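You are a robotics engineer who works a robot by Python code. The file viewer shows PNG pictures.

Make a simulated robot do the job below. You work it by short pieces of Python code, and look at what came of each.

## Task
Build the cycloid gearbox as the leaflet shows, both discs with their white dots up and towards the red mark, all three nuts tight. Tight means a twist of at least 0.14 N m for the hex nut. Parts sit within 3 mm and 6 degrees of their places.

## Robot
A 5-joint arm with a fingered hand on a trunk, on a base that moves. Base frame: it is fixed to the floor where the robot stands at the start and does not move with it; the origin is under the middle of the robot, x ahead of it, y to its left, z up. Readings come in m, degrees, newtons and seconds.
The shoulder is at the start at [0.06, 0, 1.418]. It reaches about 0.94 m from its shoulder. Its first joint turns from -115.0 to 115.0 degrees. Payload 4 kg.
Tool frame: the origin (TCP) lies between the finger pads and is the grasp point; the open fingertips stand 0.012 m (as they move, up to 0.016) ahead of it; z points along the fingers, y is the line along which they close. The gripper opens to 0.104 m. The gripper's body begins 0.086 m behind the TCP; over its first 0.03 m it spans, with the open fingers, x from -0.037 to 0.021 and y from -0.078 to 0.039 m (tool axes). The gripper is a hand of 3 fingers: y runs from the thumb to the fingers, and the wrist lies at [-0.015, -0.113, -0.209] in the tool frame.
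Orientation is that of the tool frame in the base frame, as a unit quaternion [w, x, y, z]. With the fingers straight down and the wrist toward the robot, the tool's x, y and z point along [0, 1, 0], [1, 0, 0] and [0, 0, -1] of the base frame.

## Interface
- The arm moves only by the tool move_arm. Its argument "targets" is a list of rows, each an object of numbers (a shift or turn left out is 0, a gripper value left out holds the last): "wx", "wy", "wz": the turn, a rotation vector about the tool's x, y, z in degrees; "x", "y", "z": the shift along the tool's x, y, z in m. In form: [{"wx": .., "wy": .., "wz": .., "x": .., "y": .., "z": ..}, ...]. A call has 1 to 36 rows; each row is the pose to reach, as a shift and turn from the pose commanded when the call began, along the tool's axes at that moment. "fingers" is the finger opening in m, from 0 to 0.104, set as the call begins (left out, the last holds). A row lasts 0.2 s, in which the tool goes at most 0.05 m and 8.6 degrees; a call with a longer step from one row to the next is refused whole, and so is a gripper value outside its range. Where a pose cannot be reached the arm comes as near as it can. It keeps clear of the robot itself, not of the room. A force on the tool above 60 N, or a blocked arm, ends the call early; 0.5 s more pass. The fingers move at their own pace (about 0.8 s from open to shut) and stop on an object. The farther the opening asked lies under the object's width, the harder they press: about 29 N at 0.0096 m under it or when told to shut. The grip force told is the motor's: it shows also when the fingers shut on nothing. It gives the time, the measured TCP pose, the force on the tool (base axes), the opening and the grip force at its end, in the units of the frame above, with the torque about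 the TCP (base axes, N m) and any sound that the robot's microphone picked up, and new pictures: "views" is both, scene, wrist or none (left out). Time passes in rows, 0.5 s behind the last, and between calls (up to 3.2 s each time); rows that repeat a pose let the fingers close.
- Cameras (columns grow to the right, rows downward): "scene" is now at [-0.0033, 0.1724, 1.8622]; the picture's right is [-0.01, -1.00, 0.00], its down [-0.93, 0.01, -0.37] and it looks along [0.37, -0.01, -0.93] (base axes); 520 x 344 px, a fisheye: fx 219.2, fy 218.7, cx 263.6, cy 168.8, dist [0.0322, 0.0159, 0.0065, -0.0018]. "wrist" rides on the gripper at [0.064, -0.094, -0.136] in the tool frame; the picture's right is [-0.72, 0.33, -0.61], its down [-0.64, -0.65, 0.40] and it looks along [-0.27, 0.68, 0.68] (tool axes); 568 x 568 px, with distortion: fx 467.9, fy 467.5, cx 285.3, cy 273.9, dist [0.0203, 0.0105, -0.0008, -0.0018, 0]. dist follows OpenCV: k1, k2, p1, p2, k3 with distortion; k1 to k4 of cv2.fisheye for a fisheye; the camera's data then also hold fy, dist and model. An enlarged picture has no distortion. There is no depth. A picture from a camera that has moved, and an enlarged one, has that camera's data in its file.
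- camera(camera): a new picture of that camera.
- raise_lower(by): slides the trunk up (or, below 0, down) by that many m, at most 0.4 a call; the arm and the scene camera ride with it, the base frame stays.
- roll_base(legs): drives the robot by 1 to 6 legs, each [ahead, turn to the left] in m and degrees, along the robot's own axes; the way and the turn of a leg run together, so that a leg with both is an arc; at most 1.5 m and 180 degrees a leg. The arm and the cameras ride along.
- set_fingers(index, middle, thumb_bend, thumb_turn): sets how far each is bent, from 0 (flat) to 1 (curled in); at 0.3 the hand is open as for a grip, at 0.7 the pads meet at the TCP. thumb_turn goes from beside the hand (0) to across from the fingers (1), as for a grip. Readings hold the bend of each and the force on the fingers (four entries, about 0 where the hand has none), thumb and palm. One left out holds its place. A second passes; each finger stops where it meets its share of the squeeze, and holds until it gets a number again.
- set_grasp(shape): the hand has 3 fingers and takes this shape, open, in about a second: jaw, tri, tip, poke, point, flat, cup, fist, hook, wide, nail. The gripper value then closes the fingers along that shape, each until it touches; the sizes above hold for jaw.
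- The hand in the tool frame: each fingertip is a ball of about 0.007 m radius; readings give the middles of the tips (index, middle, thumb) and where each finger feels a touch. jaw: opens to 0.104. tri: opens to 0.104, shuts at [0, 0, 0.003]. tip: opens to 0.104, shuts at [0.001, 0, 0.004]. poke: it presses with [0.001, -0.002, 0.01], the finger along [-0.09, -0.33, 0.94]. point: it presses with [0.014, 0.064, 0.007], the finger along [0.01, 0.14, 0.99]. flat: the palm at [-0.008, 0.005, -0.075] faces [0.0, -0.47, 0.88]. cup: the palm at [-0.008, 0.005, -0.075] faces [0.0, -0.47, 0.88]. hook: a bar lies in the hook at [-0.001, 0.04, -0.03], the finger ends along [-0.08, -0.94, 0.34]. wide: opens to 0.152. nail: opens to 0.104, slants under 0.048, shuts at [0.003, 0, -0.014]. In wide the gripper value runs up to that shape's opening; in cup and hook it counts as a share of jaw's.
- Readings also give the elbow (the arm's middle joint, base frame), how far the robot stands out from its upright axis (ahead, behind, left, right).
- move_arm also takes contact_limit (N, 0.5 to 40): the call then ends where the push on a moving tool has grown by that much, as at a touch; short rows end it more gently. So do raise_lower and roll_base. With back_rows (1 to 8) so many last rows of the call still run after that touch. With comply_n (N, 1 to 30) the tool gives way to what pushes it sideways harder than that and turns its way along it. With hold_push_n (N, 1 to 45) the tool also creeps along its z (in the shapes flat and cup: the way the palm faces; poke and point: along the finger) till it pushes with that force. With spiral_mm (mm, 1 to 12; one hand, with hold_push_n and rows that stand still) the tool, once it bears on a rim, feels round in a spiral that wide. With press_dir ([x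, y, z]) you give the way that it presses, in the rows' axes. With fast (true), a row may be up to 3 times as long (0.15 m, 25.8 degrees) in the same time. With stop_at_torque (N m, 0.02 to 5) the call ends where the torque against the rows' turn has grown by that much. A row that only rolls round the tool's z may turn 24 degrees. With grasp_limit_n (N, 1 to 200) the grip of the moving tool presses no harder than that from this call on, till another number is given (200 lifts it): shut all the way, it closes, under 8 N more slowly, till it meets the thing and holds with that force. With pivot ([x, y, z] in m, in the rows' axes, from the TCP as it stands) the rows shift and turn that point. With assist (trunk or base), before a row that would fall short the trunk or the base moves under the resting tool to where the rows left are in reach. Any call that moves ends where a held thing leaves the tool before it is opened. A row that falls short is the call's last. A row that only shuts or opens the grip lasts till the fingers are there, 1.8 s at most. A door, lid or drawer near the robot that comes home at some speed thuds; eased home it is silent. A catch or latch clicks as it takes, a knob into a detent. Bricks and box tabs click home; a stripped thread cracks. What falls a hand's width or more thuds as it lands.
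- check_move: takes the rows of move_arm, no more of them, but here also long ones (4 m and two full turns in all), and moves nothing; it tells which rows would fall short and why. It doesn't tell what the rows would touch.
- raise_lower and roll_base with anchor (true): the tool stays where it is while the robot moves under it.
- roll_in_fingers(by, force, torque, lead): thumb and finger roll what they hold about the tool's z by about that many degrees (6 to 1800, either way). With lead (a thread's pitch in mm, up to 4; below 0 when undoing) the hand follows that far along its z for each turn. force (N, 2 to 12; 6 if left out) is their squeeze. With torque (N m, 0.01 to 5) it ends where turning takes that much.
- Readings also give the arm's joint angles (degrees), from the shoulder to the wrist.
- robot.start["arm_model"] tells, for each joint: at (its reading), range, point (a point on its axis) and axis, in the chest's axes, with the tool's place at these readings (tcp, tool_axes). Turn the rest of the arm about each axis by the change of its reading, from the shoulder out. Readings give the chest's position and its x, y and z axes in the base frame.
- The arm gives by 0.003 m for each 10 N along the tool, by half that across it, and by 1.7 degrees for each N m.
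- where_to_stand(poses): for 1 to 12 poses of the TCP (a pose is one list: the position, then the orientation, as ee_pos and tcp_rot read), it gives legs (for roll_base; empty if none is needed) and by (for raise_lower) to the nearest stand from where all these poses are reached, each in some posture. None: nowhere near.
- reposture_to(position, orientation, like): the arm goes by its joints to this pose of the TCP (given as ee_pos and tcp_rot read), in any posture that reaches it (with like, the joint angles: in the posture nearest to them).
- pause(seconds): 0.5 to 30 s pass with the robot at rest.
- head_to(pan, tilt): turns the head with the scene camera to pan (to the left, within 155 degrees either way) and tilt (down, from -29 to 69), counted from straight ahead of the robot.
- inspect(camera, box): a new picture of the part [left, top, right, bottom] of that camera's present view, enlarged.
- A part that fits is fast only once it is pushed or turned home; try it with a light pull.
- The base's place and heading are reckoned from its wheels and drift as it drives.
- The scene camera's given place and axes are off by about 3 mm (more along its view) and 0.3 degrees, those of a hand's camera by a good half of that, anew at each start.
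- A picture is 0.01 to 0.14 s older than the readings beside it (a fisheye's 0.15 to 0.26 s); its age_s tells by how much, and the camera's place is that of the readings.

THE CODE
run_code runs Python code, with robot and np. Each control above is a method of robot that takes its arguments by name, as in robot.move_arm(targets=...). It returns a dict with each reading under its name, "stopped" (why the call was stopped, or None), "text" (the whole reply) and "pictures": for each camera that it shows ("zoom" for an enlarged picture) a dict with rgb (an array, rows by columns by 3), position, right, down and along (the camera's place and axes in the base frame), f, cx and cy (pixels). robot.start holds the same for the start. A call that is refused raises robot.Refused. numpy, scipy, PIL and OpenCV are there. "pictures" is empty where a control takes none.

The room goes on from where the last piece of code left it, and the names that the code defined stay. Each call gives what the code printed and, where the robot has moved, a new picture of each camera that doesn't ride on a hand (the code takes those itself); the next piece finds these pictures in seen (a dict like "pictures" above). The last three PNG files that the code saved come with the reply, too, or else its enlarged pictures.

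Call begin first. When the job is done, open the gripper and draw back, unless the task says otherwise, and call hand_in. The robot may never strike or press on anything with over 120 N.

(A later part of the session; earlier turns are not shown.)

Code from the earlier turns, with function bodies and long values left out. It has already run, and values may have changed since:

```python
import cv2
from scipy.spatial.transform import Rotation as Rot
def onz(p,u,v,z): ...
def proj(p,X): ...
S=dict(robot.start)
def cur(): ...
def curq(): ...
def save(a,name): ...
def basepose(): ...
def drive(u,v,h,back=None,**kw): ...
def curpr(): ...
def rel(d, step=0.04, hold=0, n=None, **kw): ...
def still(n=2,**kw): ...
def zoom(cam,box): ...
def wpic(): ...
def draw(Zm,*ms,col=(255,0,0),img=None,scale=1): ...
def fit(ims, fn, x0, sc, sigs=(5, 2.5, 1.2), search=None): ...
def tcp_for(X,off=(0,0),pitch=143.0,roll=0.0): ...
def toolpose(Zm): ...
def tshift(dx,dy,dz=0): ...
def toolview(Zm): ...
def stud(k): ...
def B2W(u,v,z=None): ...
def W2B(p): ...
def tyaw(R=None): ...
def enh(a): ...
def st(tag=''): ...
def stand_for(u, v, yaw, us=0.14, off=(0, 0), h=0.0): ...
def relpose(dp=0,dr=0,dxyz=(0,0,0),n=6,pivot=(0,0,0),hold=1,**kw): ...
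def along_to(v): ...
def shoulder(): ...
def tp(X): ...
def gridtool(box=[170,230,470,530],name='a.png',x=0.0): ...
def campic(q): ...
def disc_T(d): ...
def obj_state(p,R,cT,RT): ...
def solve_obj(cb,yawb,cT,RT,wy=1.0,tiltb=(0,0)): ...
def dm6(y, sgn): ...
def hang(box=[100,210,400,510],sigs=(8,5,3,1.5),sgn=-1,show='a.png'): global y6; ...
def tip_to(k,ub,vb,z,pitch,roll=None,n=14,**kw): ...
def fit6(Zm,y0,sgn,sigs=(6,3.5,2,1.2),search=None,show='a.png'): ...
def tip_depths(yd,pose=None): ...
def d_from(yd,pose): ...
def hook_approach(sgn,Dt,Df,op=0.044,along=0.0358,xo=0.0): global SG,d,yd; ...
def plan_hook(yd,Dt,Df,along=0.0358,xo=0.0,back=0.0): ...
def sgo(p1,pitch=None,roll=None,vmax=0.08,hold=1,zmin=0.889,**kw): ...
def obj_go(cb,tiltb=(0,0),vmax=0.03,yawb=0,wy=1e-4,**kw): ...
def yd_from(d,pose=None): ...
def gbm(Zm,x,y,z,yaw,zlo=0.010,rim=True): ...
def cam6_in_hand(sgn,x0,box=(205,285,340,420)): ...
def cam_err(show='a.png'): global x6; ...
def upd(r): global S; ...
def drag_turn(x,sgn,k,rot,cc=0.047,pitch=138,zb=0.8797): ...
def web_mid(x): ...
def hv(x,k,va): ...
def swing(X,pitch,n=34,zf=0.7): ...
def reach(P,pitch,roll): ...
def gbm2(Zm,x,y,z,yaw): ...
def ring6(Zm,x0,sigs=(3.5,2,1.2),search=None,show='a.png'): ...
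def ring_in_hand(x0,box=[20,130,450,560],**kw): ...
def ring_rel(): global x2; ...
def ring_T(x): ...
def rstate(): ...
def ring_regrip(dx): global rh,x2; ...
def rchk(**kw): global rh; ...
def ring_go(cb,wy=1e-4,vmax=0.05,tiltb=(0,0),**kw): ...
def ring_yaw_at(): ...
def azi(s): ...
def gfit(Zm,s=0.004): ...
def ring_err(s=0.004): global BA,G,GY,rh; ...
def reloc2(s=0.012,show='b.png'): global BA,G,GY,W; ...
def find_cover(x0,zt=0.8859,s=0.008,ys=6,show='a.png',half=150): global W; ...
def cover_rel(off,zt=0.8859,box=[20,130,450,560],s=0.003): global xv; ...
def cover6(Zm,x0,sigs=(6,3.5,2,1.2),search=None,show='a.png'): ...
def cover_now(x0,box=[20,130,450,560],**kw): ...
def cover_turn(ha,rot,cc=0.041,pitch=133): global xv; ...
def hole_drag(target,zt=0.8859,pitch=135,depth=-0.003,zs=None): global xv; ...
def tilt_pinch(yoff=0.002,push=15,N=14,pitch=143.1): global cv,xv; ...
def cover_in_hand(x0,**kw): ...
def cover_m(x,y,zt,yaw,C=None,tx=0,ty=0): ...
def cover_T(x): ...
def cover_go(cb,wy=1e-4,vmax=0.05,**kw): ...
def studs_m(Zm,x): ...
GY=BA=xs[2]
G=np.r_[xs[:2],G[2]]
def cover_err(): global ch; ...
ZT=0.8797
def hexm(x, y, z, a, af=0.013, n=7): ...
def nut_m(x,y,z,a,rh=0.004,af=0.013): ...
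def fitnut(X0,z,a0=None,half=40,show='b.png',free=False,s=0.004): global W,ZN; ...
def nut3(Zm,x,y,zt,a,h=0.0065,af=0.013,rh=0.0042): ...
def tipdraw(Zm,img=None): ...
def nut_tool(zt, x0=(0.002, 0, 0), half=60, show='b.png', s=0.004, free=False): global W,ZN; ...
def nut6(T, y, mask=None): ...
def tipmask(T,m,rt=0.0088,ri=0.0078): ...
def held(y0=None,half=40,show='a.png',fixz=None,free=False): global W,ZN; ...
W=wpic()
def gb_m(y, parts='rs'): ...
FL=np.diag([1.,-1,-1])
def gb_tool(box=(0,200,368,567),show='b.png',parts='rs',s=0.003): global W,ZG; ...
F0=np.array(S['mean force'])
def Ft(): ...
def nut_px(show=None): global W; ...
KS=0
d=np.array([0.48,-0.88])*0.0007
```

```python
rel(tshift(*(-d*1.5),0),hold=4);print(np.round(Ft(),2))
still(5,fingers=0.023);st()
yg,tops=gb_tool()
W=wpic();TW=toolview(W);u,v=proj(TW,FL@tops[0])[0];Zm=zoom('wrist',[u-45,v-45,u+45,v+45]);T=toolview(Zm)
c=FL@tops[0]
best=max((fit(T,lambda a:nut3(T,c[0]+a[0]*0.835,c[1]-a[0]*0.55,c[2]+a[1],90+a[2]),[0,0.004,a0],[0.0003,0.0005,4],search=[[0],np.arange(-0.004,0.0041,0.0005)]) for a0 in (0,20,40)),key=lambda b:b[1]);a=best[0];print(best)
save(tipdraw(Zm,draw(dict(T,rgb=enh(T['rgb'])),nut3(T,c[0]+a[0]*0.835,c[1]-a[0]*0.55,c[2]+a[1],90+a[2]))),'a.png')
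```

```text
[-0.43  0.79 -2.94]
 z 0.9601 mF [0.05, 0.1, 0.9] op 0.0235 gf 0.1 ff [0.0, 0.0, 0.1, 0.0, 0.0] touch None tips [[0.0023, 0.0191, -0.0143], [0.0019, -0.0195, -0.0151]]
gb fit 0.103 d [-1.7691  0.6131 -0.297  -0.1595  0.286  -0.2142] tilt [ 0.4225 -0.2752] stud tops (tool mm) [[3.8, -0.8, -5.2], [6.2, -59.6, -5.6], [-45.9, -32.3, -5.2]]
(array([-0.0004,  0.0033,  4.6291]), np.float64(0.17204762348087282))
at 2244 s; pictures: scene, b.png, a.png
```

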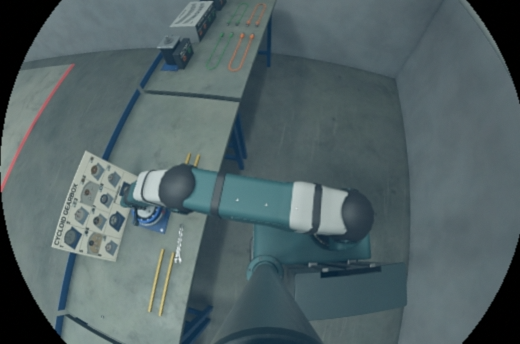

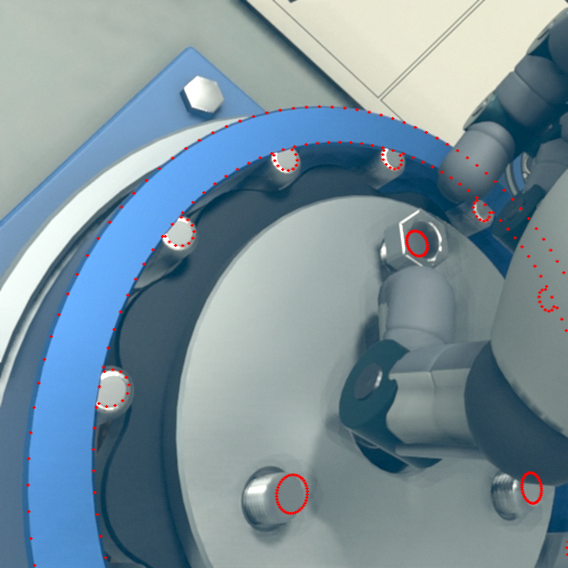

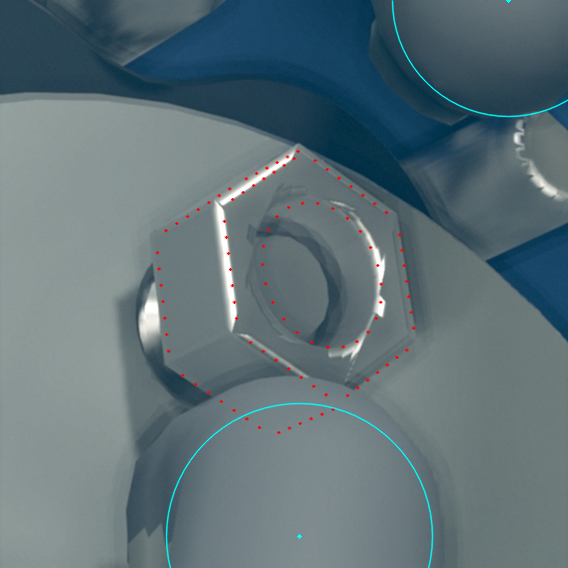

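```python
def nut_on(k,show='a.png',h0=0.002):
    global W,tops
    import io,contextlib
    with contextlib.redirect_stdout(io.StringIO()): yg,tops=gb_tool()
    c=FL@tops[k];TW=toolview(W);u,v=proj(TW,c)[0];Zm=zoom('wrist',[u-45,v-45,u+45,v+45]);T=toolview(Zm)
    def m_(a): return nut3(T,c[0]-0.0003,c[1]+0.0002,c[2]+a[0],90+a[1])
    def fn(a):
        m=m_(a);mk=tipmask(T,m);return m[0][mk],m[1][mk]
    best=max((fit(T,fn,[h0,a0],[0.0005,4],search=[np.arange(-0.004,0.0041,0.0005)]) for a0 in (0,15,30,45)),key=lambda b:b[1]);a=best[0]
    save(tipdraw(Zm,draw(dict(T,rgb=enh(T['rgb'])),fn(a))),show)
    print('stud top in tool',np.round(tops[k]*1000,1),'nut top over stud top mm',round(a[0]*1000,2),'gap to cover',round(a[0]*1000+1,2),'yaw',round((a[1]+30)%60-30,1),'score',round(best[1],3))
    return a
rel(tshift(0.0006,0,-0.005),n=3,hold=2);st()
r=upd(robot.roll_in_fingers(by=360,lead=1.25,torque=0.1));print(r['text'][:1500])
a=nut_on(0)
```

```text
z 0.9549 mF [-0.17, 0.17, 0.13] op 0.0235 gf 0.1 ff [0.0, 0.1, 0.1, 0.0, 0.0] touch None tips [[0.0023, 0.0191, -0.0143], [0.0019, -0.0195, -0.0151]]
clock: 2271.8
ee_pos: [0.6494, 0.1061, 0.9531]
tcp_rot: [0.001, 0.548, 0.836, 0.0]
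wrist_force: [0.2, 1.2, -0.5]
mean force: [1.01, 0.09, 0.02]
torque: [-0.04, -0.01, -0.01]
opening: 0.0165
grasp_force: 0.1
shape: nail
bend: [0.73, 0.94, 0.5, 1.0]
finger forces: [0.1, 0.1, 0.1, 0.1, 0.1, 0.0]
fingertips: [[0.0071, 0.013, -0.0138], [-0.0096, -0.0042, -0.0497], [-0.0009, -0.0171, -0.0157]]
joint angles: [-82.1, 77.9, 0.0, 58.8, 0.0, 6.1, 0.1]
elbow: [0.3017, -0.0603, 1.3963]
trunk travel left (down, up): [-0.873, 0.117]
robot x, y, heading: [-0.0391, -0.1461, -58.8]
stands out: [0.286, 0.286, 0.777, 0.326]
chest position: [-0.039, -0.1445, 1.3612]
chest axes: [[0.5224, -0.8527, 0.0], [0.8527, 0.5224, -0.0004], [0.0003, 0.0002, 1.0]]
head pan, tilt: [0.0, 68.1]
stops so far: 2, the hardest at 65 N
fingers rolled: 358.0
strokes: 12
stud top in tool [  2.3  -1.2 -11.9] nut top over stud top mm 1.64 gap to cover 2.64 yaw 23.4 score 0.153
at 2272 s; pictures: scene, b.png, a.png
```

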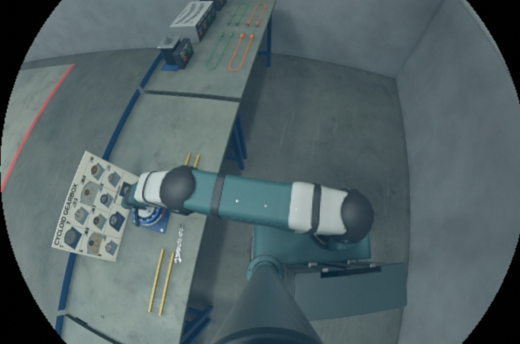

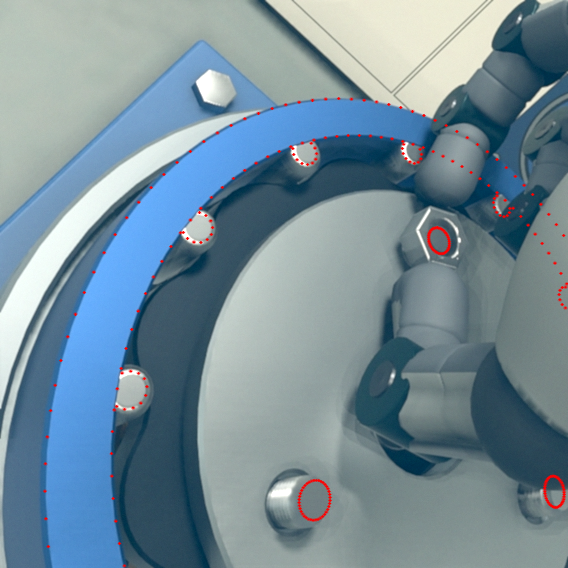

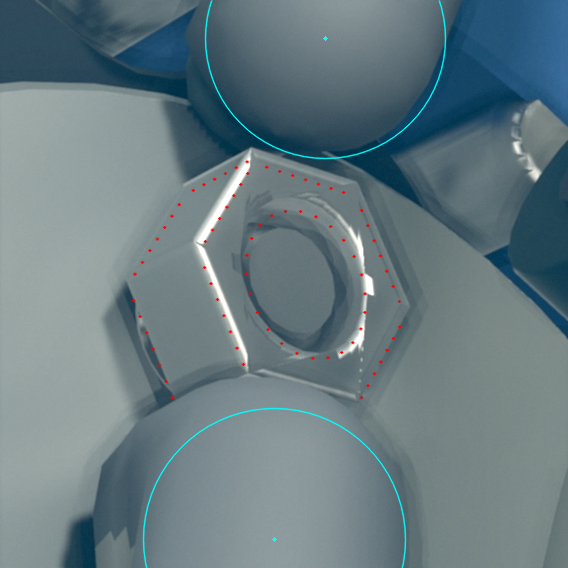

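```python
def roll_(by,**kw):
    r=upd(robot.roll_in_fingers(by=by,**kw));L=r['text'].split('\n')
    print('stopped:',r['stopped'],[l for l in L if not any(l.startswith(k) for k in ('tcp_rot','wrist_force','shape','bend','finger f','elbow','trunk','robot x','stands','chest','head','joint','grasp_f'))]);return r
r=roll_(900,lead=1.25,torque=0.1)
a=nut_on(0,h0=0.0)
```

```text
stopped: it turns too hard, or the strokes slip, at about 0.03 N m ['clock: 2353.1', 'ee_pos: [0.6492, 0.1111, 0.9565]', 'torque: [0.01, 0.02, 0.0]', 'opening: 0.0315', 'fingertips: [[0.0017, 0.0235, -0.0142], [-0.0093, -0.0041, -0.0468], [0.0017, -0.0238, -0.0147]]', 'stops so far: 2, the hardest at 65 N', 'fingers rolled: 809.0', 'strokes: 25', 'stopped: it turns too hard, or the strokes slip, at about 0.03 N m']
stud top in tool [-2.4 -1.9 -7.9] nut top over stud top mm -0.37 gap to cover 0.63 yaw -8.4 score 0.187
at 2353 s; pictures: scene, b.png, a.png
```

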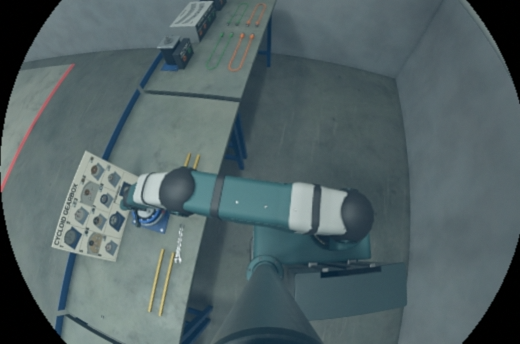

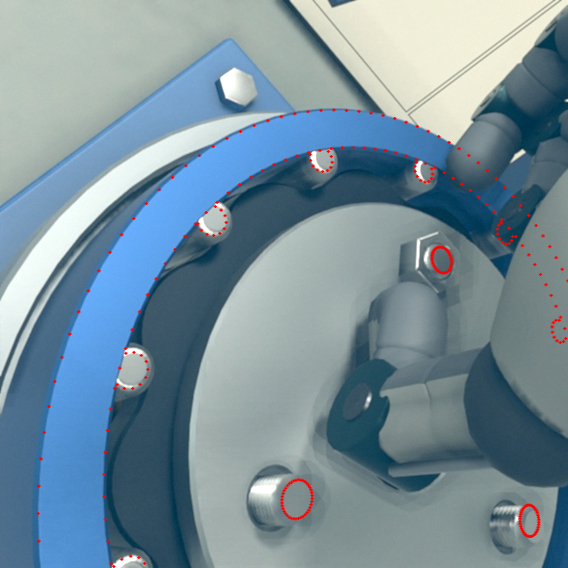

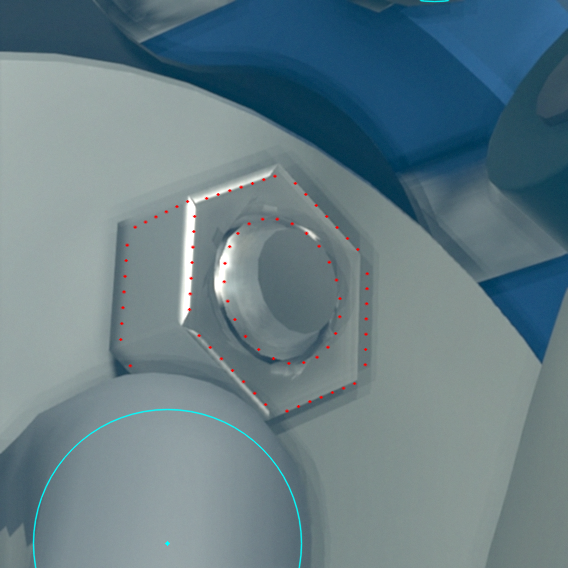

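```python
def centre_on(k,xy=(0.003,-0.001),ztop=-0.0135):
    t=tops[k];rel(tshift(t[0]-xy[0],t[1]-xy[1],0),hold=1);rel([0,0,-(t[2]-ztop)],n=3,hold=3,contact_limit=3.2);st()
still(4,fingers=0.024)
centre_on(0);a=nut_on(0,h0=-0.001);print(tyaw()-GY)
r=roll_(60,force=12);a=nut_on(0,h0=-0.001);print(tyaw()-GY)
```

```text
STOP stopped in row 6: the force on the tool changed by as much as was asked; the commanded pose now lies on the row's line, as far along as the tool got
 z 0.9512 mF [-0.53, 0.38, 1.24] op 0.0242 gf 0.1 ff [0.1, 0.0, 0.0, 0.0, 0.0] touch None tips [[0.0021, 0.0199, -0.0127], [0.0015, -0.0199, -0.0153]]
stud top in tool [  2.2  -0.6 -13.9] nut top over stud top mm -1.61 gap to cover -0.61 yaw -8.5 score 0.136
7.722462920478119
stopped: it turns too hard, or the strokes slip, at about 0.10 N m ['clock: 2364.8', 'ee_pos: [0.6508, 0.1071, 0.9513]', 'mean force: [-0.52, -0.36, 2.48]', 'torque: [0.02, -0.01, 0.01]', 'opening: 0.0177', 'fingertips: [[0.0048, 0.0149, -0.0143], [-0.0089, -0.0031, -0.0505], [0.0007, -0.0158, -0.0152]]', 'touch: [-, -, [-0.0006, -0.0098, -0.0129]]', 'stops so far: 2, the hardest at 65 N', 'fingers rolled: 42.0', 'strokes: 2', 'stopped: it turns too hard, or the strokes slip, at about 0.10 N m']
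stud top in tool [  1.4  -0.7 -13.2] nut top over stud top mm -1.34 gap to cover -0.34 yaw -8.4 score 0.159
7.726064051744835
at 2365 s; pictures: scene, b.png, a.png
```

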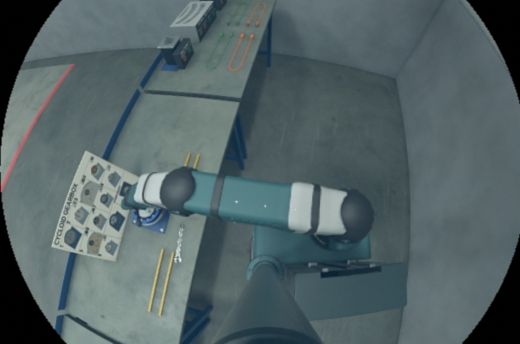

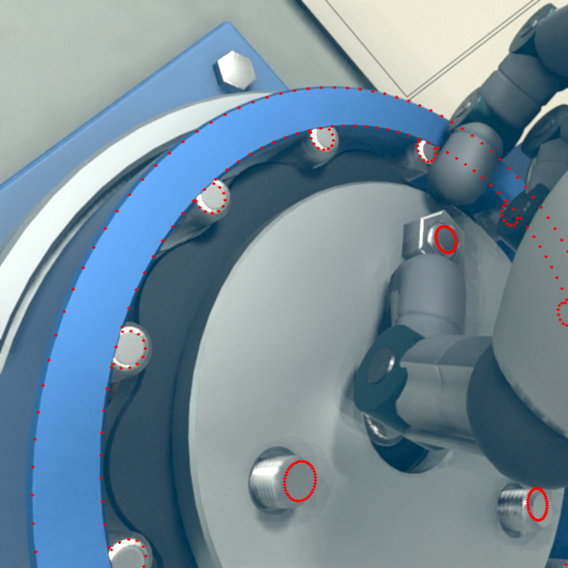

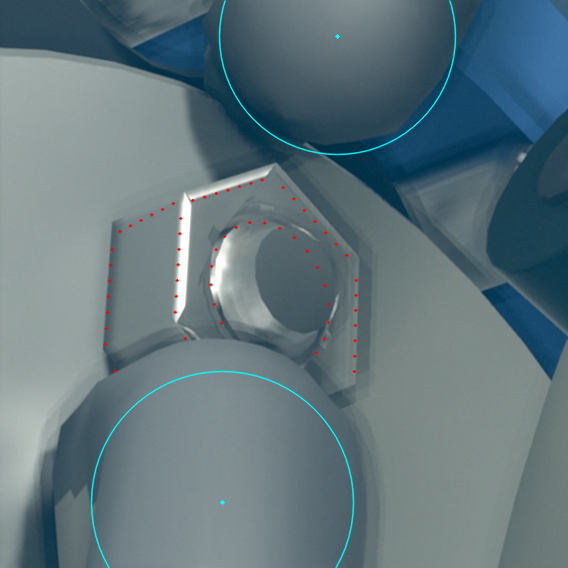

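```python
still(4,fingers=0.024);rel([0,0,0.001],hold=2)
def FT(n=6,rows=2):
    A=[]
    for i in range(n):
        still(rows);A.append(np.r_[S['mean force'],S['torque']])
    return np.array(A)
t0=S['clock'];A=FT(12);print(A.mean(0),A.std(0),S['clock']-t0);print(S['text'])
```

```text
[-0.045   0.0833  0.2867  0.0017  0.0025 -0.    ] [0.2683 0.3112 0.2509 0.0227 0.0179 0.0227] 6.199999999999818
clock: 2373.2
ee_pos: [0.6488, 0.1056, 0.9513]
tcp_rot: [0.026, 0.507, 0.861, -0.021]
wrist_force: [0.6, -0.9, -0.3]
mean force: [0.09, 0.47, 0.21]
torque: [-0.03, 0.03, -0.04]
opening: 0.0246
grasp_force: 0.0
shape: nail
bend: [0.71, 0.93, 0.5, 1.0]
finger forces: [0.1, 0.0, 0.1, 0.0, 0.3, 0.0]
fingertips: [[0.0017, 0.0195, -0.0141], [-0.0083, -0.0037, -0.0465], [0.0015, -0.0199, -0.0146]]
joint angles: [-82.4, 78.3, 0.0, 57.9, 0.0, 7.2, -6.4]
elbow: [0.3039, -0.0591, 1.394]
joints allow a turn about the tool's z of: [0.0, 0.0]
trunk travel left (down, up): [-0.873, 0.117]
robot x, y, heading: [-0.0391, -0.1461, -58.8]
stands out: [0.286, 0.286, 0.782, 0.326]
chest position: [-0.039, -0.1446, 1.3612]
chest axes: [[0.5222, -0.8528, 0.0], [0.8528, 0.5222, -0.0003], [0.0002, 0.0002, 1.0]]
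head pan, tilt: [0.0, 68.1]
stops so far: 2, the hardest at 65 N
at 2373 s; pictures: scene
```

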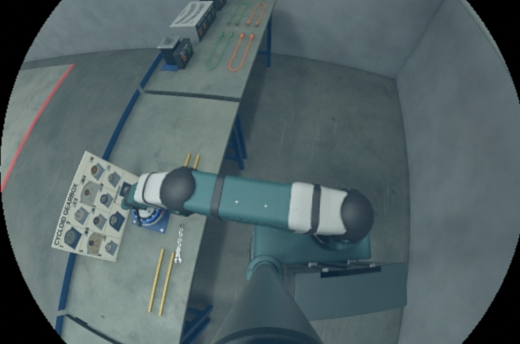

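```python
PV=np.array([0.0028,-0.001,-0.0105])
def Tnut(n=6):
    A=FT(n).mean(0);R=cur()[1];r_=R@PV;T=A[3:]-np.cross(r_,A[:3]);return T[2],A[:3]
relpose(dr=-curpr()[1]-2,pivot=PV,n=4,hold=2)
a=nut_on(0,h0=-0.001);centre_on(0,(0.0027,-0.001),-0.0135)
still(8,fingers=0.0,grasp_limit_n=25);st()
print(Tnut())
for i in range(4):
    relpose(dr=4,pivot=PV,n=3,hold=2);T,F=Tnut();print('roll',curpr()[1],'T',round(T,3),'F',F.round(1),'op',S['opening'],S['grasp_force'],S['fingertips'][0],S['fingertips'][2])
    if T>0.2 or np.linalg.norm(F)>15: break
a=nut_on(0,h0=-0.001);print(tyaw()-GY)
```

```text
stud top in tool [  2.4  -1.2 -13. ] nut top over stud top mm -1.47 gap to cover -0.47 yaw -5.0 score 0.162
 z 0.9522 mF [0.01, -0.09, 0.67] op 0.0242 gf 0.0 ff [0.1, 0.0, 0.0, 0.0, 0.0] touch None tips [[0.0017, 0.0195, -0.0141], [0.0039, -0.0203, -0.016]]
 z 0.9527 mF [-0.8, -0.71, 1.51] op 0.0088 gf 25.1 ff [19.6, 0.0, 0.0, 0.0, 21.7] touch [[-0.0014, 0.0047, -0.0094], None, [-0.0001, -0.0084, -0.009]] tips [[0.004, 0.0096, -0.0146], [0.0015, -0.0133, -0.0156]]
(np.float64(0.06194456296454924), array([-0.9367, -1.19  ,  2.3733]))
roll 2.0 T 0.058 F [-1.  -1.   3.3] op 0.0088 24.9 [0.004, 0.0096, -0.0146] [0.0018, -0.0127, -0.0154]
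roll 6.1 T 0.084 F [-0.8 -2.   2.8] op 0.0087 25.4 [0.004, 0.0096, -0.0146] [0.0018, -0.0127, -0.0154]
roll 9.8 T 0.088 F [ 0.6 -3.9  2.9] op 0.0087 25.0 [0.004, 0.0096, -0.0146] [0.0018, -0.0127, -0.0154]
roll 13.7 T 0.083 F [ 0.7 -3.8  2.9] op 0.0087 24.6 [0.004, 0.0096, -0.0146] [0.0018, -0.0127, -0.0154]
stud top in tool [  3.1  -0.7 -12.2] nut top over stud top mm -0.95 gap to cover 0.05 yaw 5.5 score 0.175
-9.224951140915351
at 2399 s; pictures: scene, b.png, a.png
```

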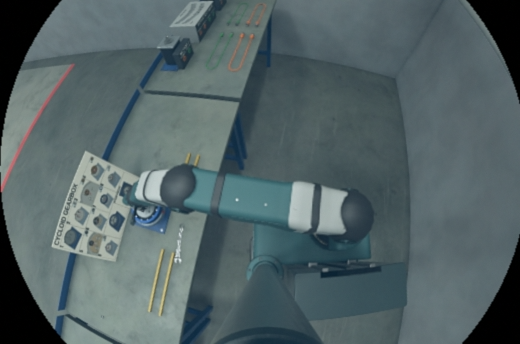

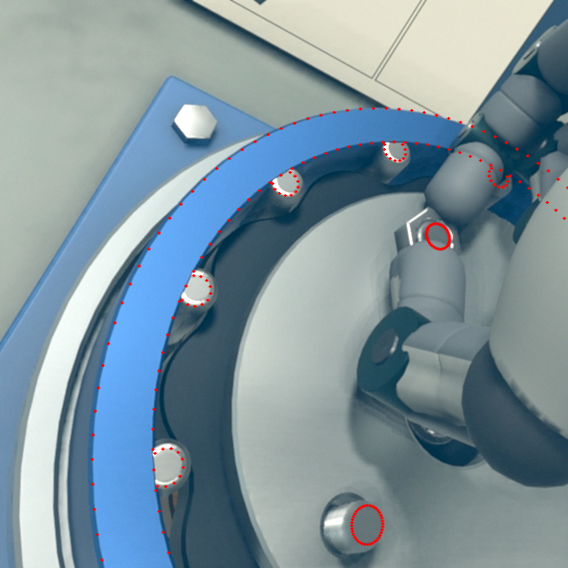

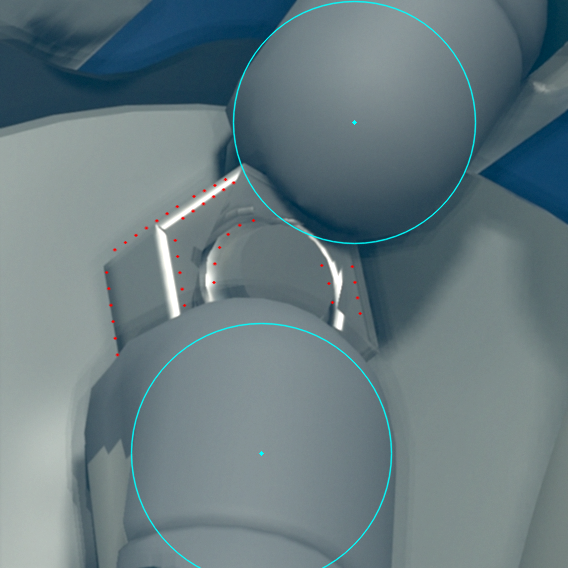

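```python
for i in range(3):
    dxy=np.clip(F[:2]*0.0002,-0.0007,0.0007)
    relpose(dr=4,dxyz=(dxy[0],dxy[1],0),pivot=PV,n=3,hold=2);T,F=Tnut();print('roll',curpr()[1],'T',round(T,3),'F',F.round(1),'op',S['opening'],S['grasp_force'],S['fingertips'][0],S['fingertips'][2],S.get('touch'))
    if T>0.2 or np.linalg.norm(F)>15: break
still(5,fingers=0.026);rel([0,0,0.003],hold=1)
relpose(dr=-curpr()[1],pivot=PV,n=8,hold=2)
a=nut_on(0,h0=-0.001);print(tyaw()-GY, 'nut dir',tyaw()-GY+a[1])
```

```text
roll 18.0 T 0.095 F [-1.3 -1.   3. ] op 0.0086 24.9 [0.004, 0.0096, -0.0146] [0.0025, -0.0126, -0.0151] [[-0.0002, 0.0048, -0.0086], None, [0.0018, -0.0077, -0.0092]]
roll 22.0 T 0.101 F [ 0.3 -3.2  3.2] op 0.0088 24.9 [0.004, 0.0096, -0.0146] [0.0025, -0.0126, -0.0151] [[0.0006, 0.005, -0.0095], None, [0.0026, -0.0075, -0.0096]]
roll 25.8 T 0.119 F [-0.1 -2.4  2.9] op 0.0088 24.4 [0.004, 0.0096, -0.0146] [0.0025, -0.0126, -0.0151] [[0.0003, 0.0047, -0.0084], None, [0.0042, -0.0091, -0.0096]]
stud top in tool [ 4.3  0.3 -9.9] nut top over stud top mm -1.43 gap to cover -0.43 yaw -22.0 score 0.118
1.9840981602509302 nut dir 40.01496854065254
at 2416 s; pictures: scene, b.png, a.png
```

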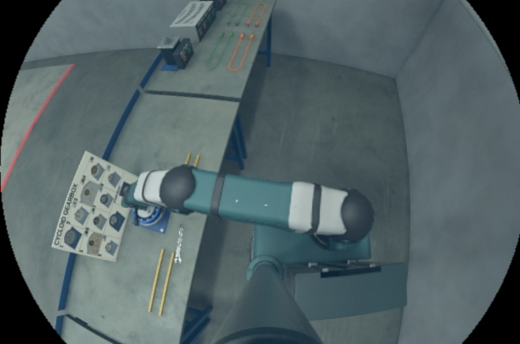

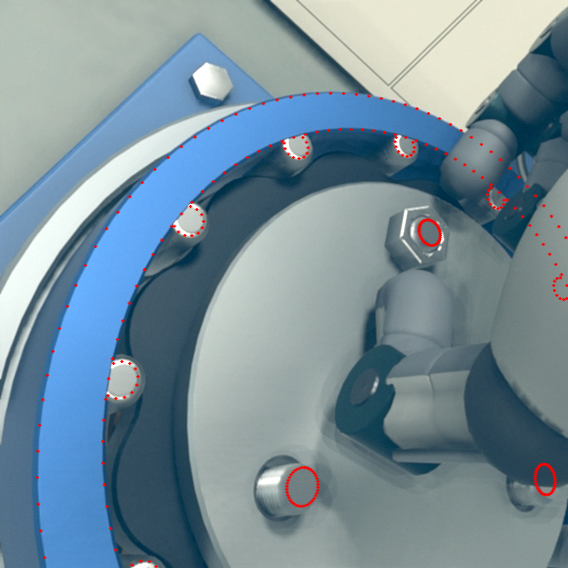

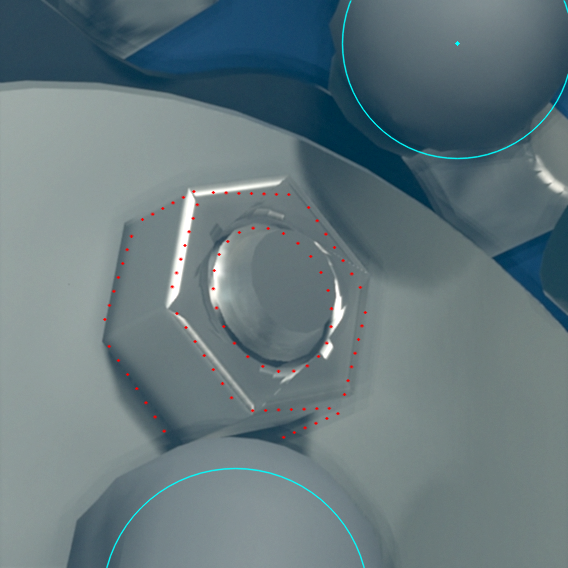

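```python
def nut_on(k,show='a.png',h0=-0.001,quiet=False):
    global W,tops,NDIR
    import io,contextlib
    with contextlib.redirect_stdout(io.StringIO()): yg,tops=gb_tool()
    c=FL@tops[k];TW=toolview(W);u,v=proj(TW,c)[0];Zm=zoom('wrist',[u-45,v-45,u+45,v+45]);T=toolview(Zm)
    Rm=Rot.from_rotvec(np.radians([yg[4],yg[5],0])).as_matrix()@Rot.from_euler('z',yg[3],degrees=True).as_matrix()
    o=Rm.T@(np.array(T['position'])-c);e=np.array([-o[1],o[0]]);e/=np.linalg.norm(e)
    def fn(a):
        m=nut3({'position':o},*(e*a[1]),a[0],a[2]);m=(m[0]@Rm.T+c,m[1]@Rm.T);mk=tipmask(T,m);return m[0][mk],m[1][mk]
    best=max((fit(T,fn,[h0,0,a0],[0.0005,0.0003,4],search=[np.arange(-0.003,0.0031,0.0005),np.arange(-0.001,0.0011,0.0005)]) for a0 in (0,15,30,45)),key=lambda b:b[1]);a=best[0]
    save(tipdraw(Zm,draw(dict(T,rgb=enh(T['rgb'])),fn(a))),show)
    NDIR=(a[2]+30)%60-30;ty=tyaw()-GY
    print('stud top in tool',np.round(tops[k]*1000,1),'nut top-stud top',round(a[0]*1000,2),'side',round(a[1]*1000,2),'nut dir',round(NDIR,1),'tool yaw',round(ty,1),'rel',round((NDIR-ty+30)%60-30,1),'score',round(best[1],3))
    return a
a=nut_on(0)
relpose(dr=-26,pivot=PV,n=9,hold=2)
a=nut_on(0,show='c.png')
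```

```text
stud top in tool [ 4.3  0.4 -9.9] nut top-stud top -0.73 side 0.1 nut dir -12.8 tool yaw 2.0 rel -14.8 score 0.191
stud top in tool [  3.6   0.2 -12.3] nut top-stud top -1.41 side -0.17 nut dir -13.6 tool yaw 23.6 rel 22.8 score 0.128
at 2418 s; pictures: scene, a.png, b.png, c.png
```

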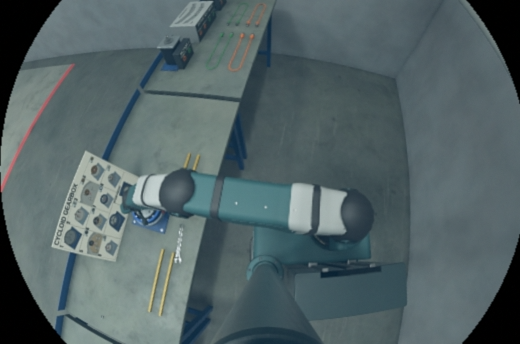

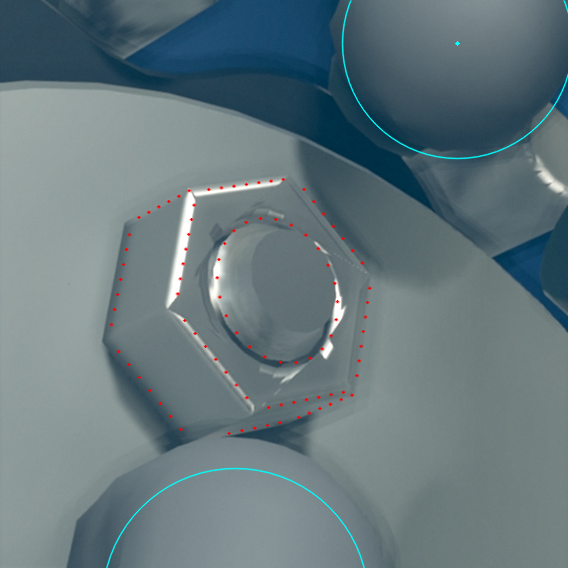

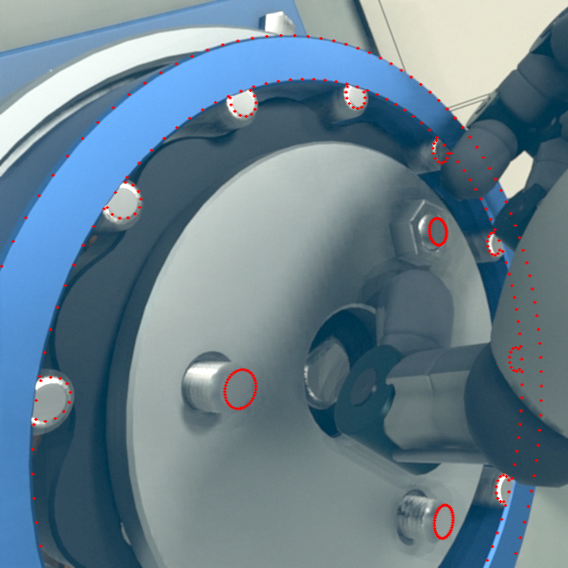

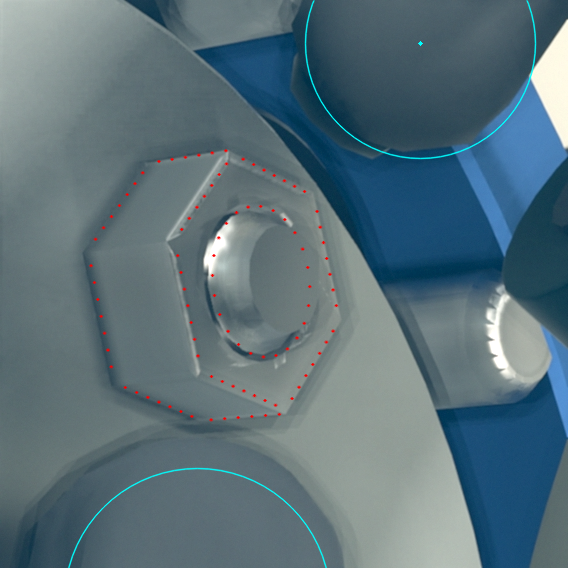

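```python
def seat_fingers(k):
    R=cur()[1];c=tops[k]+R.T@np.array([0,0,-0.00425]);dw=R@(c-PV)
    rel([dw[0],dw[1],0],hold=2)
    for i in range(10):
        still(3)
        if S['mean force'][2]>1.0: break
        rel([0,0,-0.0007],hold=1)
    st()
def twist(step=4,rmax=27,Tmax=0.185,n=5):
    T,F=Tnut(n);print('start T',round(T,3),F.round(1));hist=[]
    while curpr()[1]+step<=rmax and T<Tmax and np.linalg.norm(F)<15:
        dxy=np.clip(F[:2]*0.00012,-0.0006,0.0006);dz=np.clip((F[2]-3)*0.0001,-0.0004,0.0004)
        r=relpose(dr=step,dxyz=(dxy[0],dxy[1],dz),pivot=PV,n=3,hold=2);T,F=Tnut(n)
        print('roll',curpr()[1],'yaw',round(tyaw()-GY,1),'T',round(T,3),'F',F.round(1),'op',S['opening'],S['grasp_force']);hist.append(T)
        if r['stopped'] or S['opening']<0.005: break
    return T
seat_fingers(0)
still(8,fingers=0.0,grasp_limit_n=29);st()
T=twist(rmax=4)
a=nut_on(0)
```

```text
z 0.9532 mF [0.08, -0.66, 2.29] op 0.026 gf 0.0 ff [2.3, 0.0, 0.0, 0.0, 0.0] touch [[0.0056, 0.0219, -0.0071], None, None] tips [[0.002, 0.0198, -0.0136], [0.0019, -0.0206, -0.0145]]
 z 0.9552 mF [0.44, -0.37, 3.18] op 0.009 gf 21.1 ff [17.4, 0.1, 0.0, 0.1, 16.9] touch [[0.0036, 0.0059, -0.0085], None, [0.0033, -0.0091, -0.0095]] tips [[0.0037, 0.0102, -0.0139], [0.0018, -0.0146, -0.0152]]
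start T 0.054 [-0.1 -1.8  4.2]
roll -22.0 yaw 20.7 T 0.059 F [-0.6 -0.1  3.3] op 0.0077 28.9
roll -18.2 yaw 17.5 T 0.078 F [-0.5  0.   3.1] op 0.0077 28.7
roll -13.8 yaw 13.8 T 0.107 F [ 0.8 -3.7  4.9] op 0.0077 28.9
roll -9.8 yaw 10.4 T 0.109 F [ 0.8 -4.9  3.4] op 0.0077 29.2
roll -5.7 yaw 7.0 T 0.066 F [ 1.3 -4.6  3. ] op 0.0077 29.1
roll -2.0 yaw 3.7 T 0.003 F [ 2.6 -7.3  3.2] op 0.0074 29.6
roll 2.2 yaw 0.2 T -0.001 F [-0.4 -4.5  2. ] op 0.0075 28.7
stud top in tool [  5.8   0.4 -11.9] nut top-stud top -1.59 side 0.11 nut dir -13.0 tool yaw 0.2 rel -13.2 score 0.22
at 2456 s; pictures: scene, b.png, a.png
```

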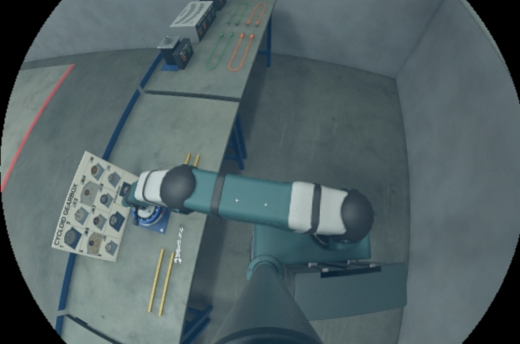

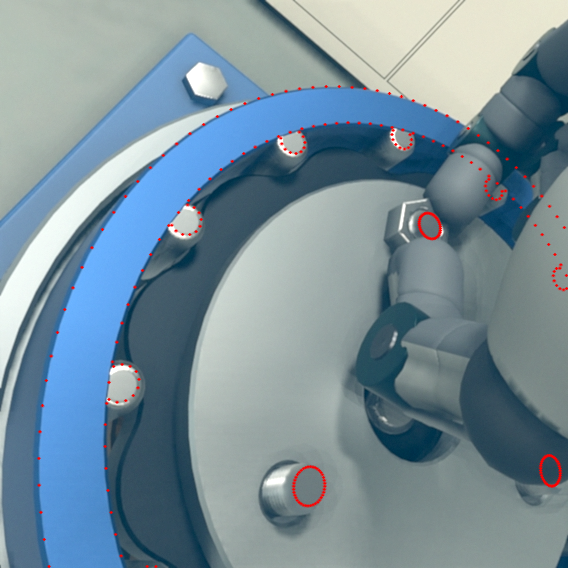

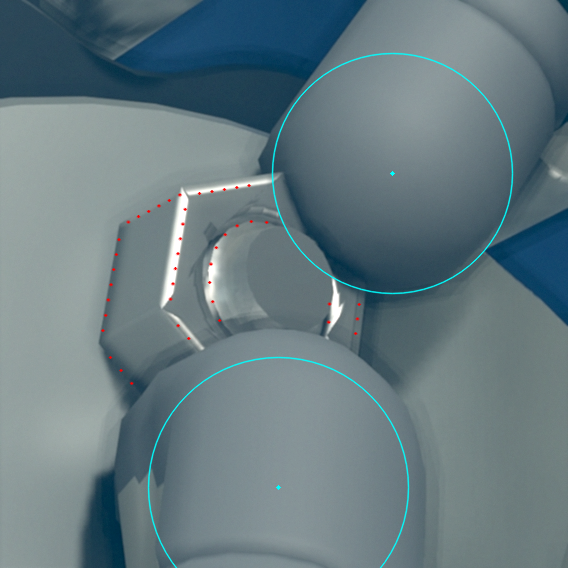

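```python
still(5,fingers=0.026);rel([0,0,0.02],n=3,hold=1)
sgo(B2W(0.56,-0.13,1.05),148,0)
s0=W2B(stud(0));c,r_=stand_for(s0[0],s0[1],-22,us=0.07,h=-90);print(c,r_)
drive(c[0],c[1],-90,back=True)
sgo(B2W(0.585,-0.13,1.04),152)
reloc2(s=0.012);print(basepose(),shoulder(),curq())
```

```text
[0.07   0.1678] 0.6486585825078234
legs [[0.0, -34.186], [-0.305, 0.0], [0.0, 24.258]]
base [  0.0764   0.1675 -90.6719] None
reloc [ 2.6572 -3.6496] -0.9216808559422027 0.1954949639597958
[  0.0704   0.1627 -89.8502] [0.068  0.1021 1.3606] [-64.2  48.7 102.3   1.    0.1]
at 2472 s; pictures: scene, b.png
```

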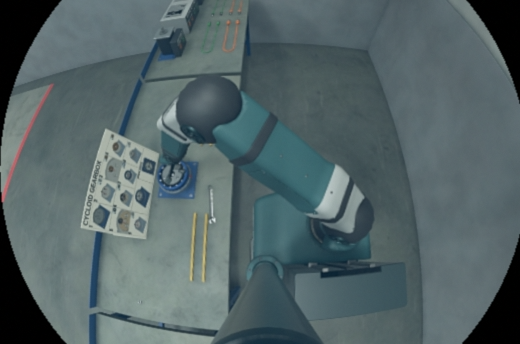

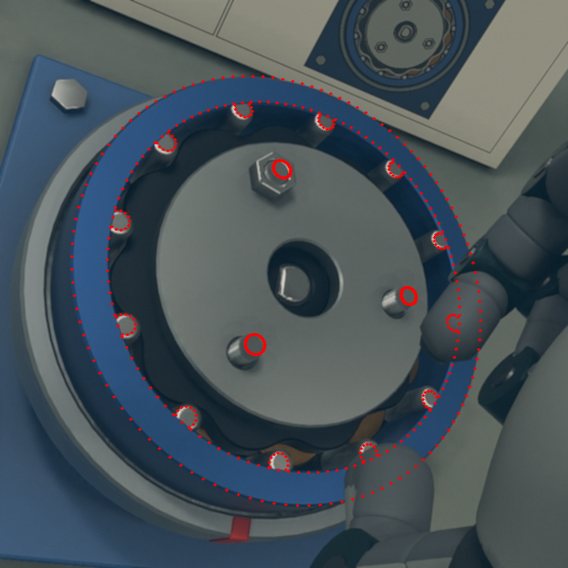

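```python
def over_nut(k,roll,dz=0.004):
    X=np.r_[stud(k),G[2]+0.0295+0.00325]
    if cur()[0][2]<0.972 : rel([0,0,0.975-cur()[0][2]],hold=1)
    sgo(tcp_for(X+[0,0,0.022],PV,143,roll),143,roll)
    sgo(tcp_for(X+[0,0,0.012],PV,143,roll),143,roll,vmax=0.04)
    a=nut_on(k)
    R=cur()[1];c=tops[k]+R.T@np.array([0,0,-0.00425]);dw=R@(c-PV);rel([dw[0],dw[1],dw[2]+dz],n=3,hold=2)
    return nut_on(k)
a=over_nut(0,-8)
seat_fingers(0)
still(8,fingers=0.0,grasp_limit_n=29);st()
T=twist(step=3,rmax=28)
a=nut_on(0)
```

```text
stud top in tool [ 2.4  1.  -1.2] nut top-stud top -0.95 side 0.15 nut dir -14.3 tool yaw -14.4 rel 0.2 score 0.182
stud top in tool [  3.7  -1.4 -11.8] nut top-stud top -1.61 side 0.21 nut dir -13.7 tool yaw -14.6 rel 0.9 score 0.162
 z 0.9504 mF [-0.07, -0.04, 2.3] op 0.0266 gf 0.1 ff [0.1, 0.0, 0.1, 0.0, 0.0] touch None tips [[0.0026, 0.0205, -0.0145], [0.0011, -0.0206, -0.0151]]
 z 0.954 mF [0.92, -0.48, 3.93] op 0.0074 gf 29.0 ff [25.4, 0.0, 0.0, 0.1, 23.7] touch [[0.0005, 0.0056, -0.0075], None, [0.0003, -0.009, -0.0087]] tips [[0.0042, 0.0103, -0.0129], [0.0015, -0.0124, -0.0145]]
start T 0.005 [ 1.3 -0.9  4.5]
roll -5.3 yaw -17.2 T 0.028 F [-0.5 -1.8  5.4] op 0.0075 29.2
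roll -2.5 yaw -19.5 T 0.068 F [ 0.2 -2.5  3.3] op 0.0074 29.0
roll 0.6 yaw -22.1 T 0.104 F [-0.2 -3.7  3.2] op 0.0074 28.6
roll 3.5 yaw -24.6 T 0.123 F [ 0.8 -1.   5. ] op 0.0077 29.1
roll 6.5 yaw -27.3 T 0.141 F [ 1.6 -0.7  3. ] op 0.0077 28.7
roll 9.6 yaw -29.7 T 0.131 F [ 1.  -1.3  3.2] op 0.0078 29.2
roll 12.5 yaw -32.3 T 0.16 F [ 0.7 -1.5  3.1] op 0.0078 29.1
roll 15.4 yaw -34.8 T 0.167 F [-1.1 -3.6  3.7] op 0.0077 29.0
roll 18.7 yaw -37.5 T 0.178 F [ 1.2 -2.2  3. ] op 0.0075 28.8
roll 21.3 yaw -39.5 T 0.191 F [0.1 1.3 3.4] op 0.0075 29.5
stud top in tool [  3.1  -2.1 -13.9] nut top-stud top -2.55 side -0.29 nut dir 28.6 tool yaw -39.5 rel 8.1 score 0.24
at 2526 s; pictures: scene, b.png, a.png
```

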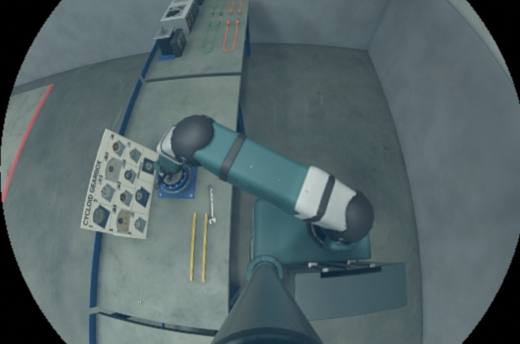

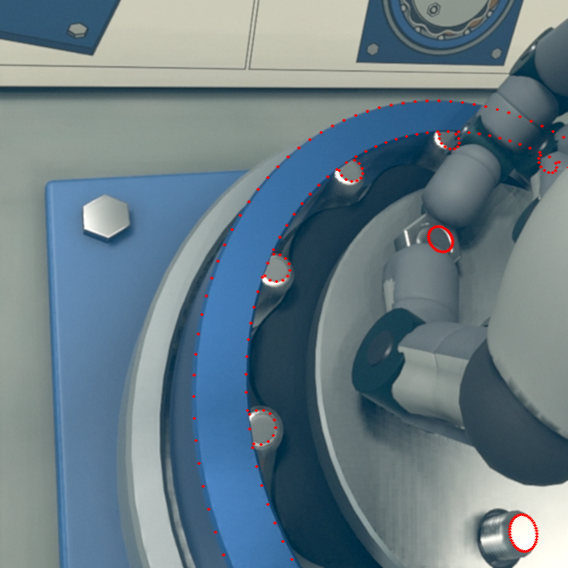

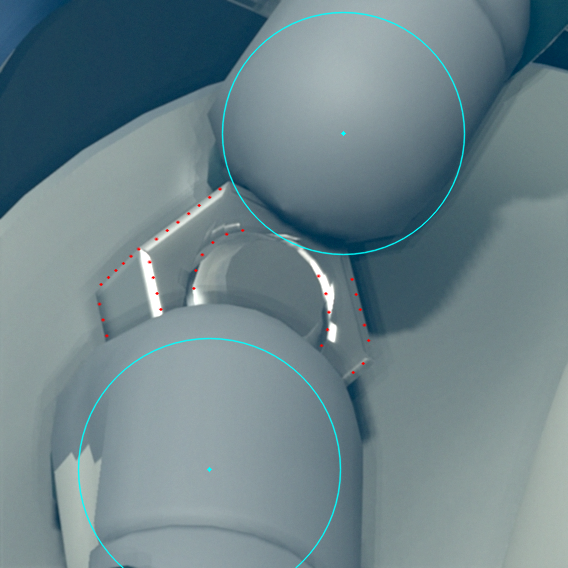

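```python
print(Tnut(14))
still(5,fingers=0.028);rel([0,0,0.006],hold=1);print('free',Tnut(8))
relpose(dr=-curpr()[1],pivot=PV,n=8,hold=2)
a=nut_on(0)
ND={0:NDIR}
rel([0,0,0.03],hold=1)
SC=robot.camera(camera='scene')['pictures']['scene']
u,v=proj(SC,B2W(0.785,0.436,0.886))[0];print(u,v)
b=zoom('scene',[u-15,v-15,u+15,v+15]);save(b['rgb'],'c.png')
```

```text
(np.float64(0.17025871600308637), array([0.1936, 1.6771, 3.4143]))
free (np.float64(-0.003620885050823239), array([0.185, 0.04 , 0.065]))
stud top in tool [ 4.1 -2.9 -7.7] nut top-stud top -1.46 side 0.16 nut dir 23.6 tool yaw -22.0 rel -14.5 score 0.157
138.05633478185257 304.2546806717937
at 2542 s; pictures: scene, b.png, a.png, c.png
```

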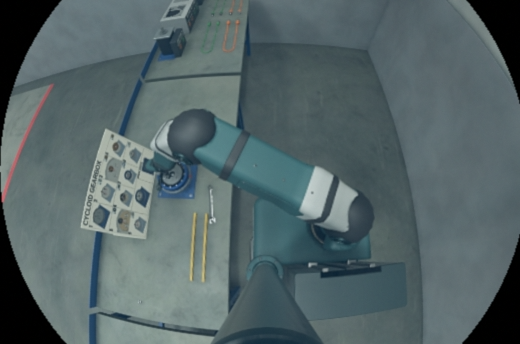

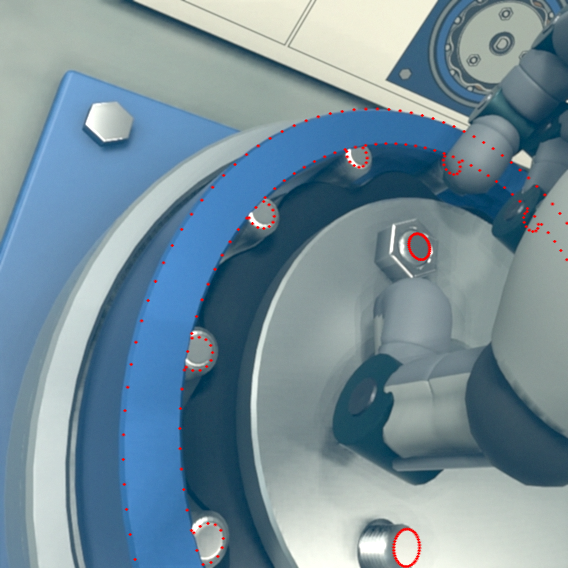

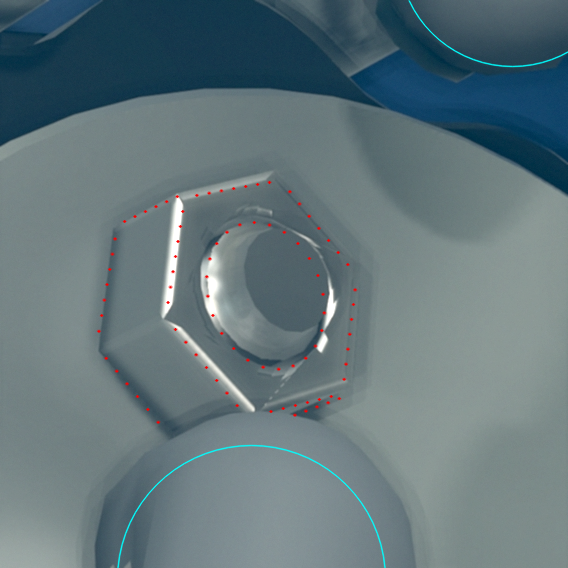

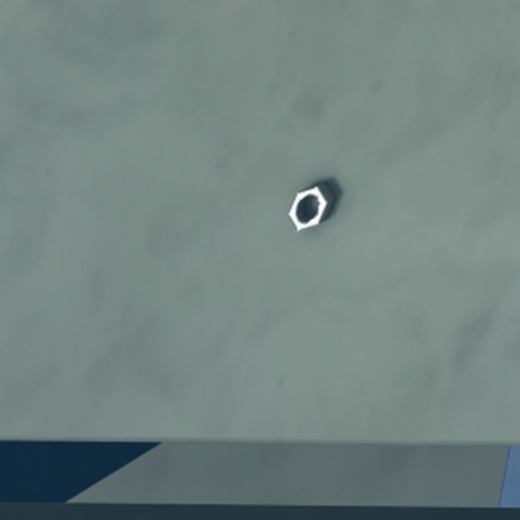

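```python
def scnut(b,px,py,show='c.png'):
    X=onz(b,px,py,ZT+0.0065);best=None
    for a0 in (0,15,30,45):
        x,s=fit(b,lambda x:nut_m(x[0],x[1],ZT+0.0065,x[2],0.0044,0.0127),[X[0],X[1],GY+a0],[0.0005,0.0005,5],sigs=(2,1.2))
        if best is None or s>best[1]: best=(x,s)
    x=best[0];im=draw(b,nut_m(x[0],x[1],ZT+0.0065,x[2],0.0044,0.0127),scale=4)
    save(im[max(0,4*py-160):4*py+160,max(0,4*px-160):4*px+160].repeat(2,0).repeat(2,1),show)
    print('bench',W2B(x[:2]),'flat',(x[2]-GY+30)%60-30,best[1]);return x
xA=scnut(b,308,208)
```

```text
bench [0.7769 0.4246] flat -14.39854845547017 0.5358485938016001
at 2542 s; pictures: c.png
```

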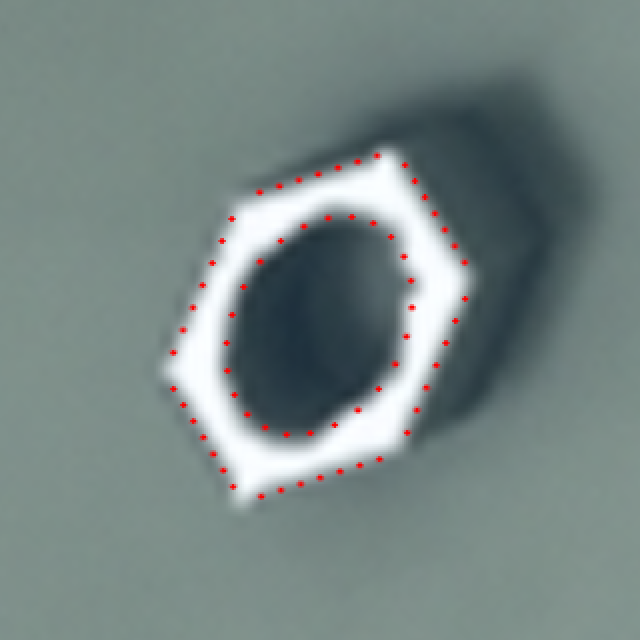

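```python
sgo(B2W(0.55,-0.08,1.05),148,0)
r=upd(robot.head_to(pan=150,tilt=45));P1=r['pictures']['scene'];save(cv2.resize(P1['rgb'],None,fx=2,fy=2,interpolation=cv2.INTER_CUBIC),'a.png')
r=upd(robot.head_to(pan=-150,tilt=35));P2=r['pictures']['scene'];save(cv2.resize(P2['rgb'],None,fx=2,fy=2,interpolation=cv2.INTER_CUBIC),'b.png')
r=upd(robot.head_to(pan=90,tilt=25));P3=r['pictures']['scene'];save(cv2.resize(P3['rgb'],None,fx=2,fy=2,interpolation=cv2.INTER_CUBIC),'c.png')
```

```text
at 2557 s; pictures: scene, a.png, b.png, c.png
```

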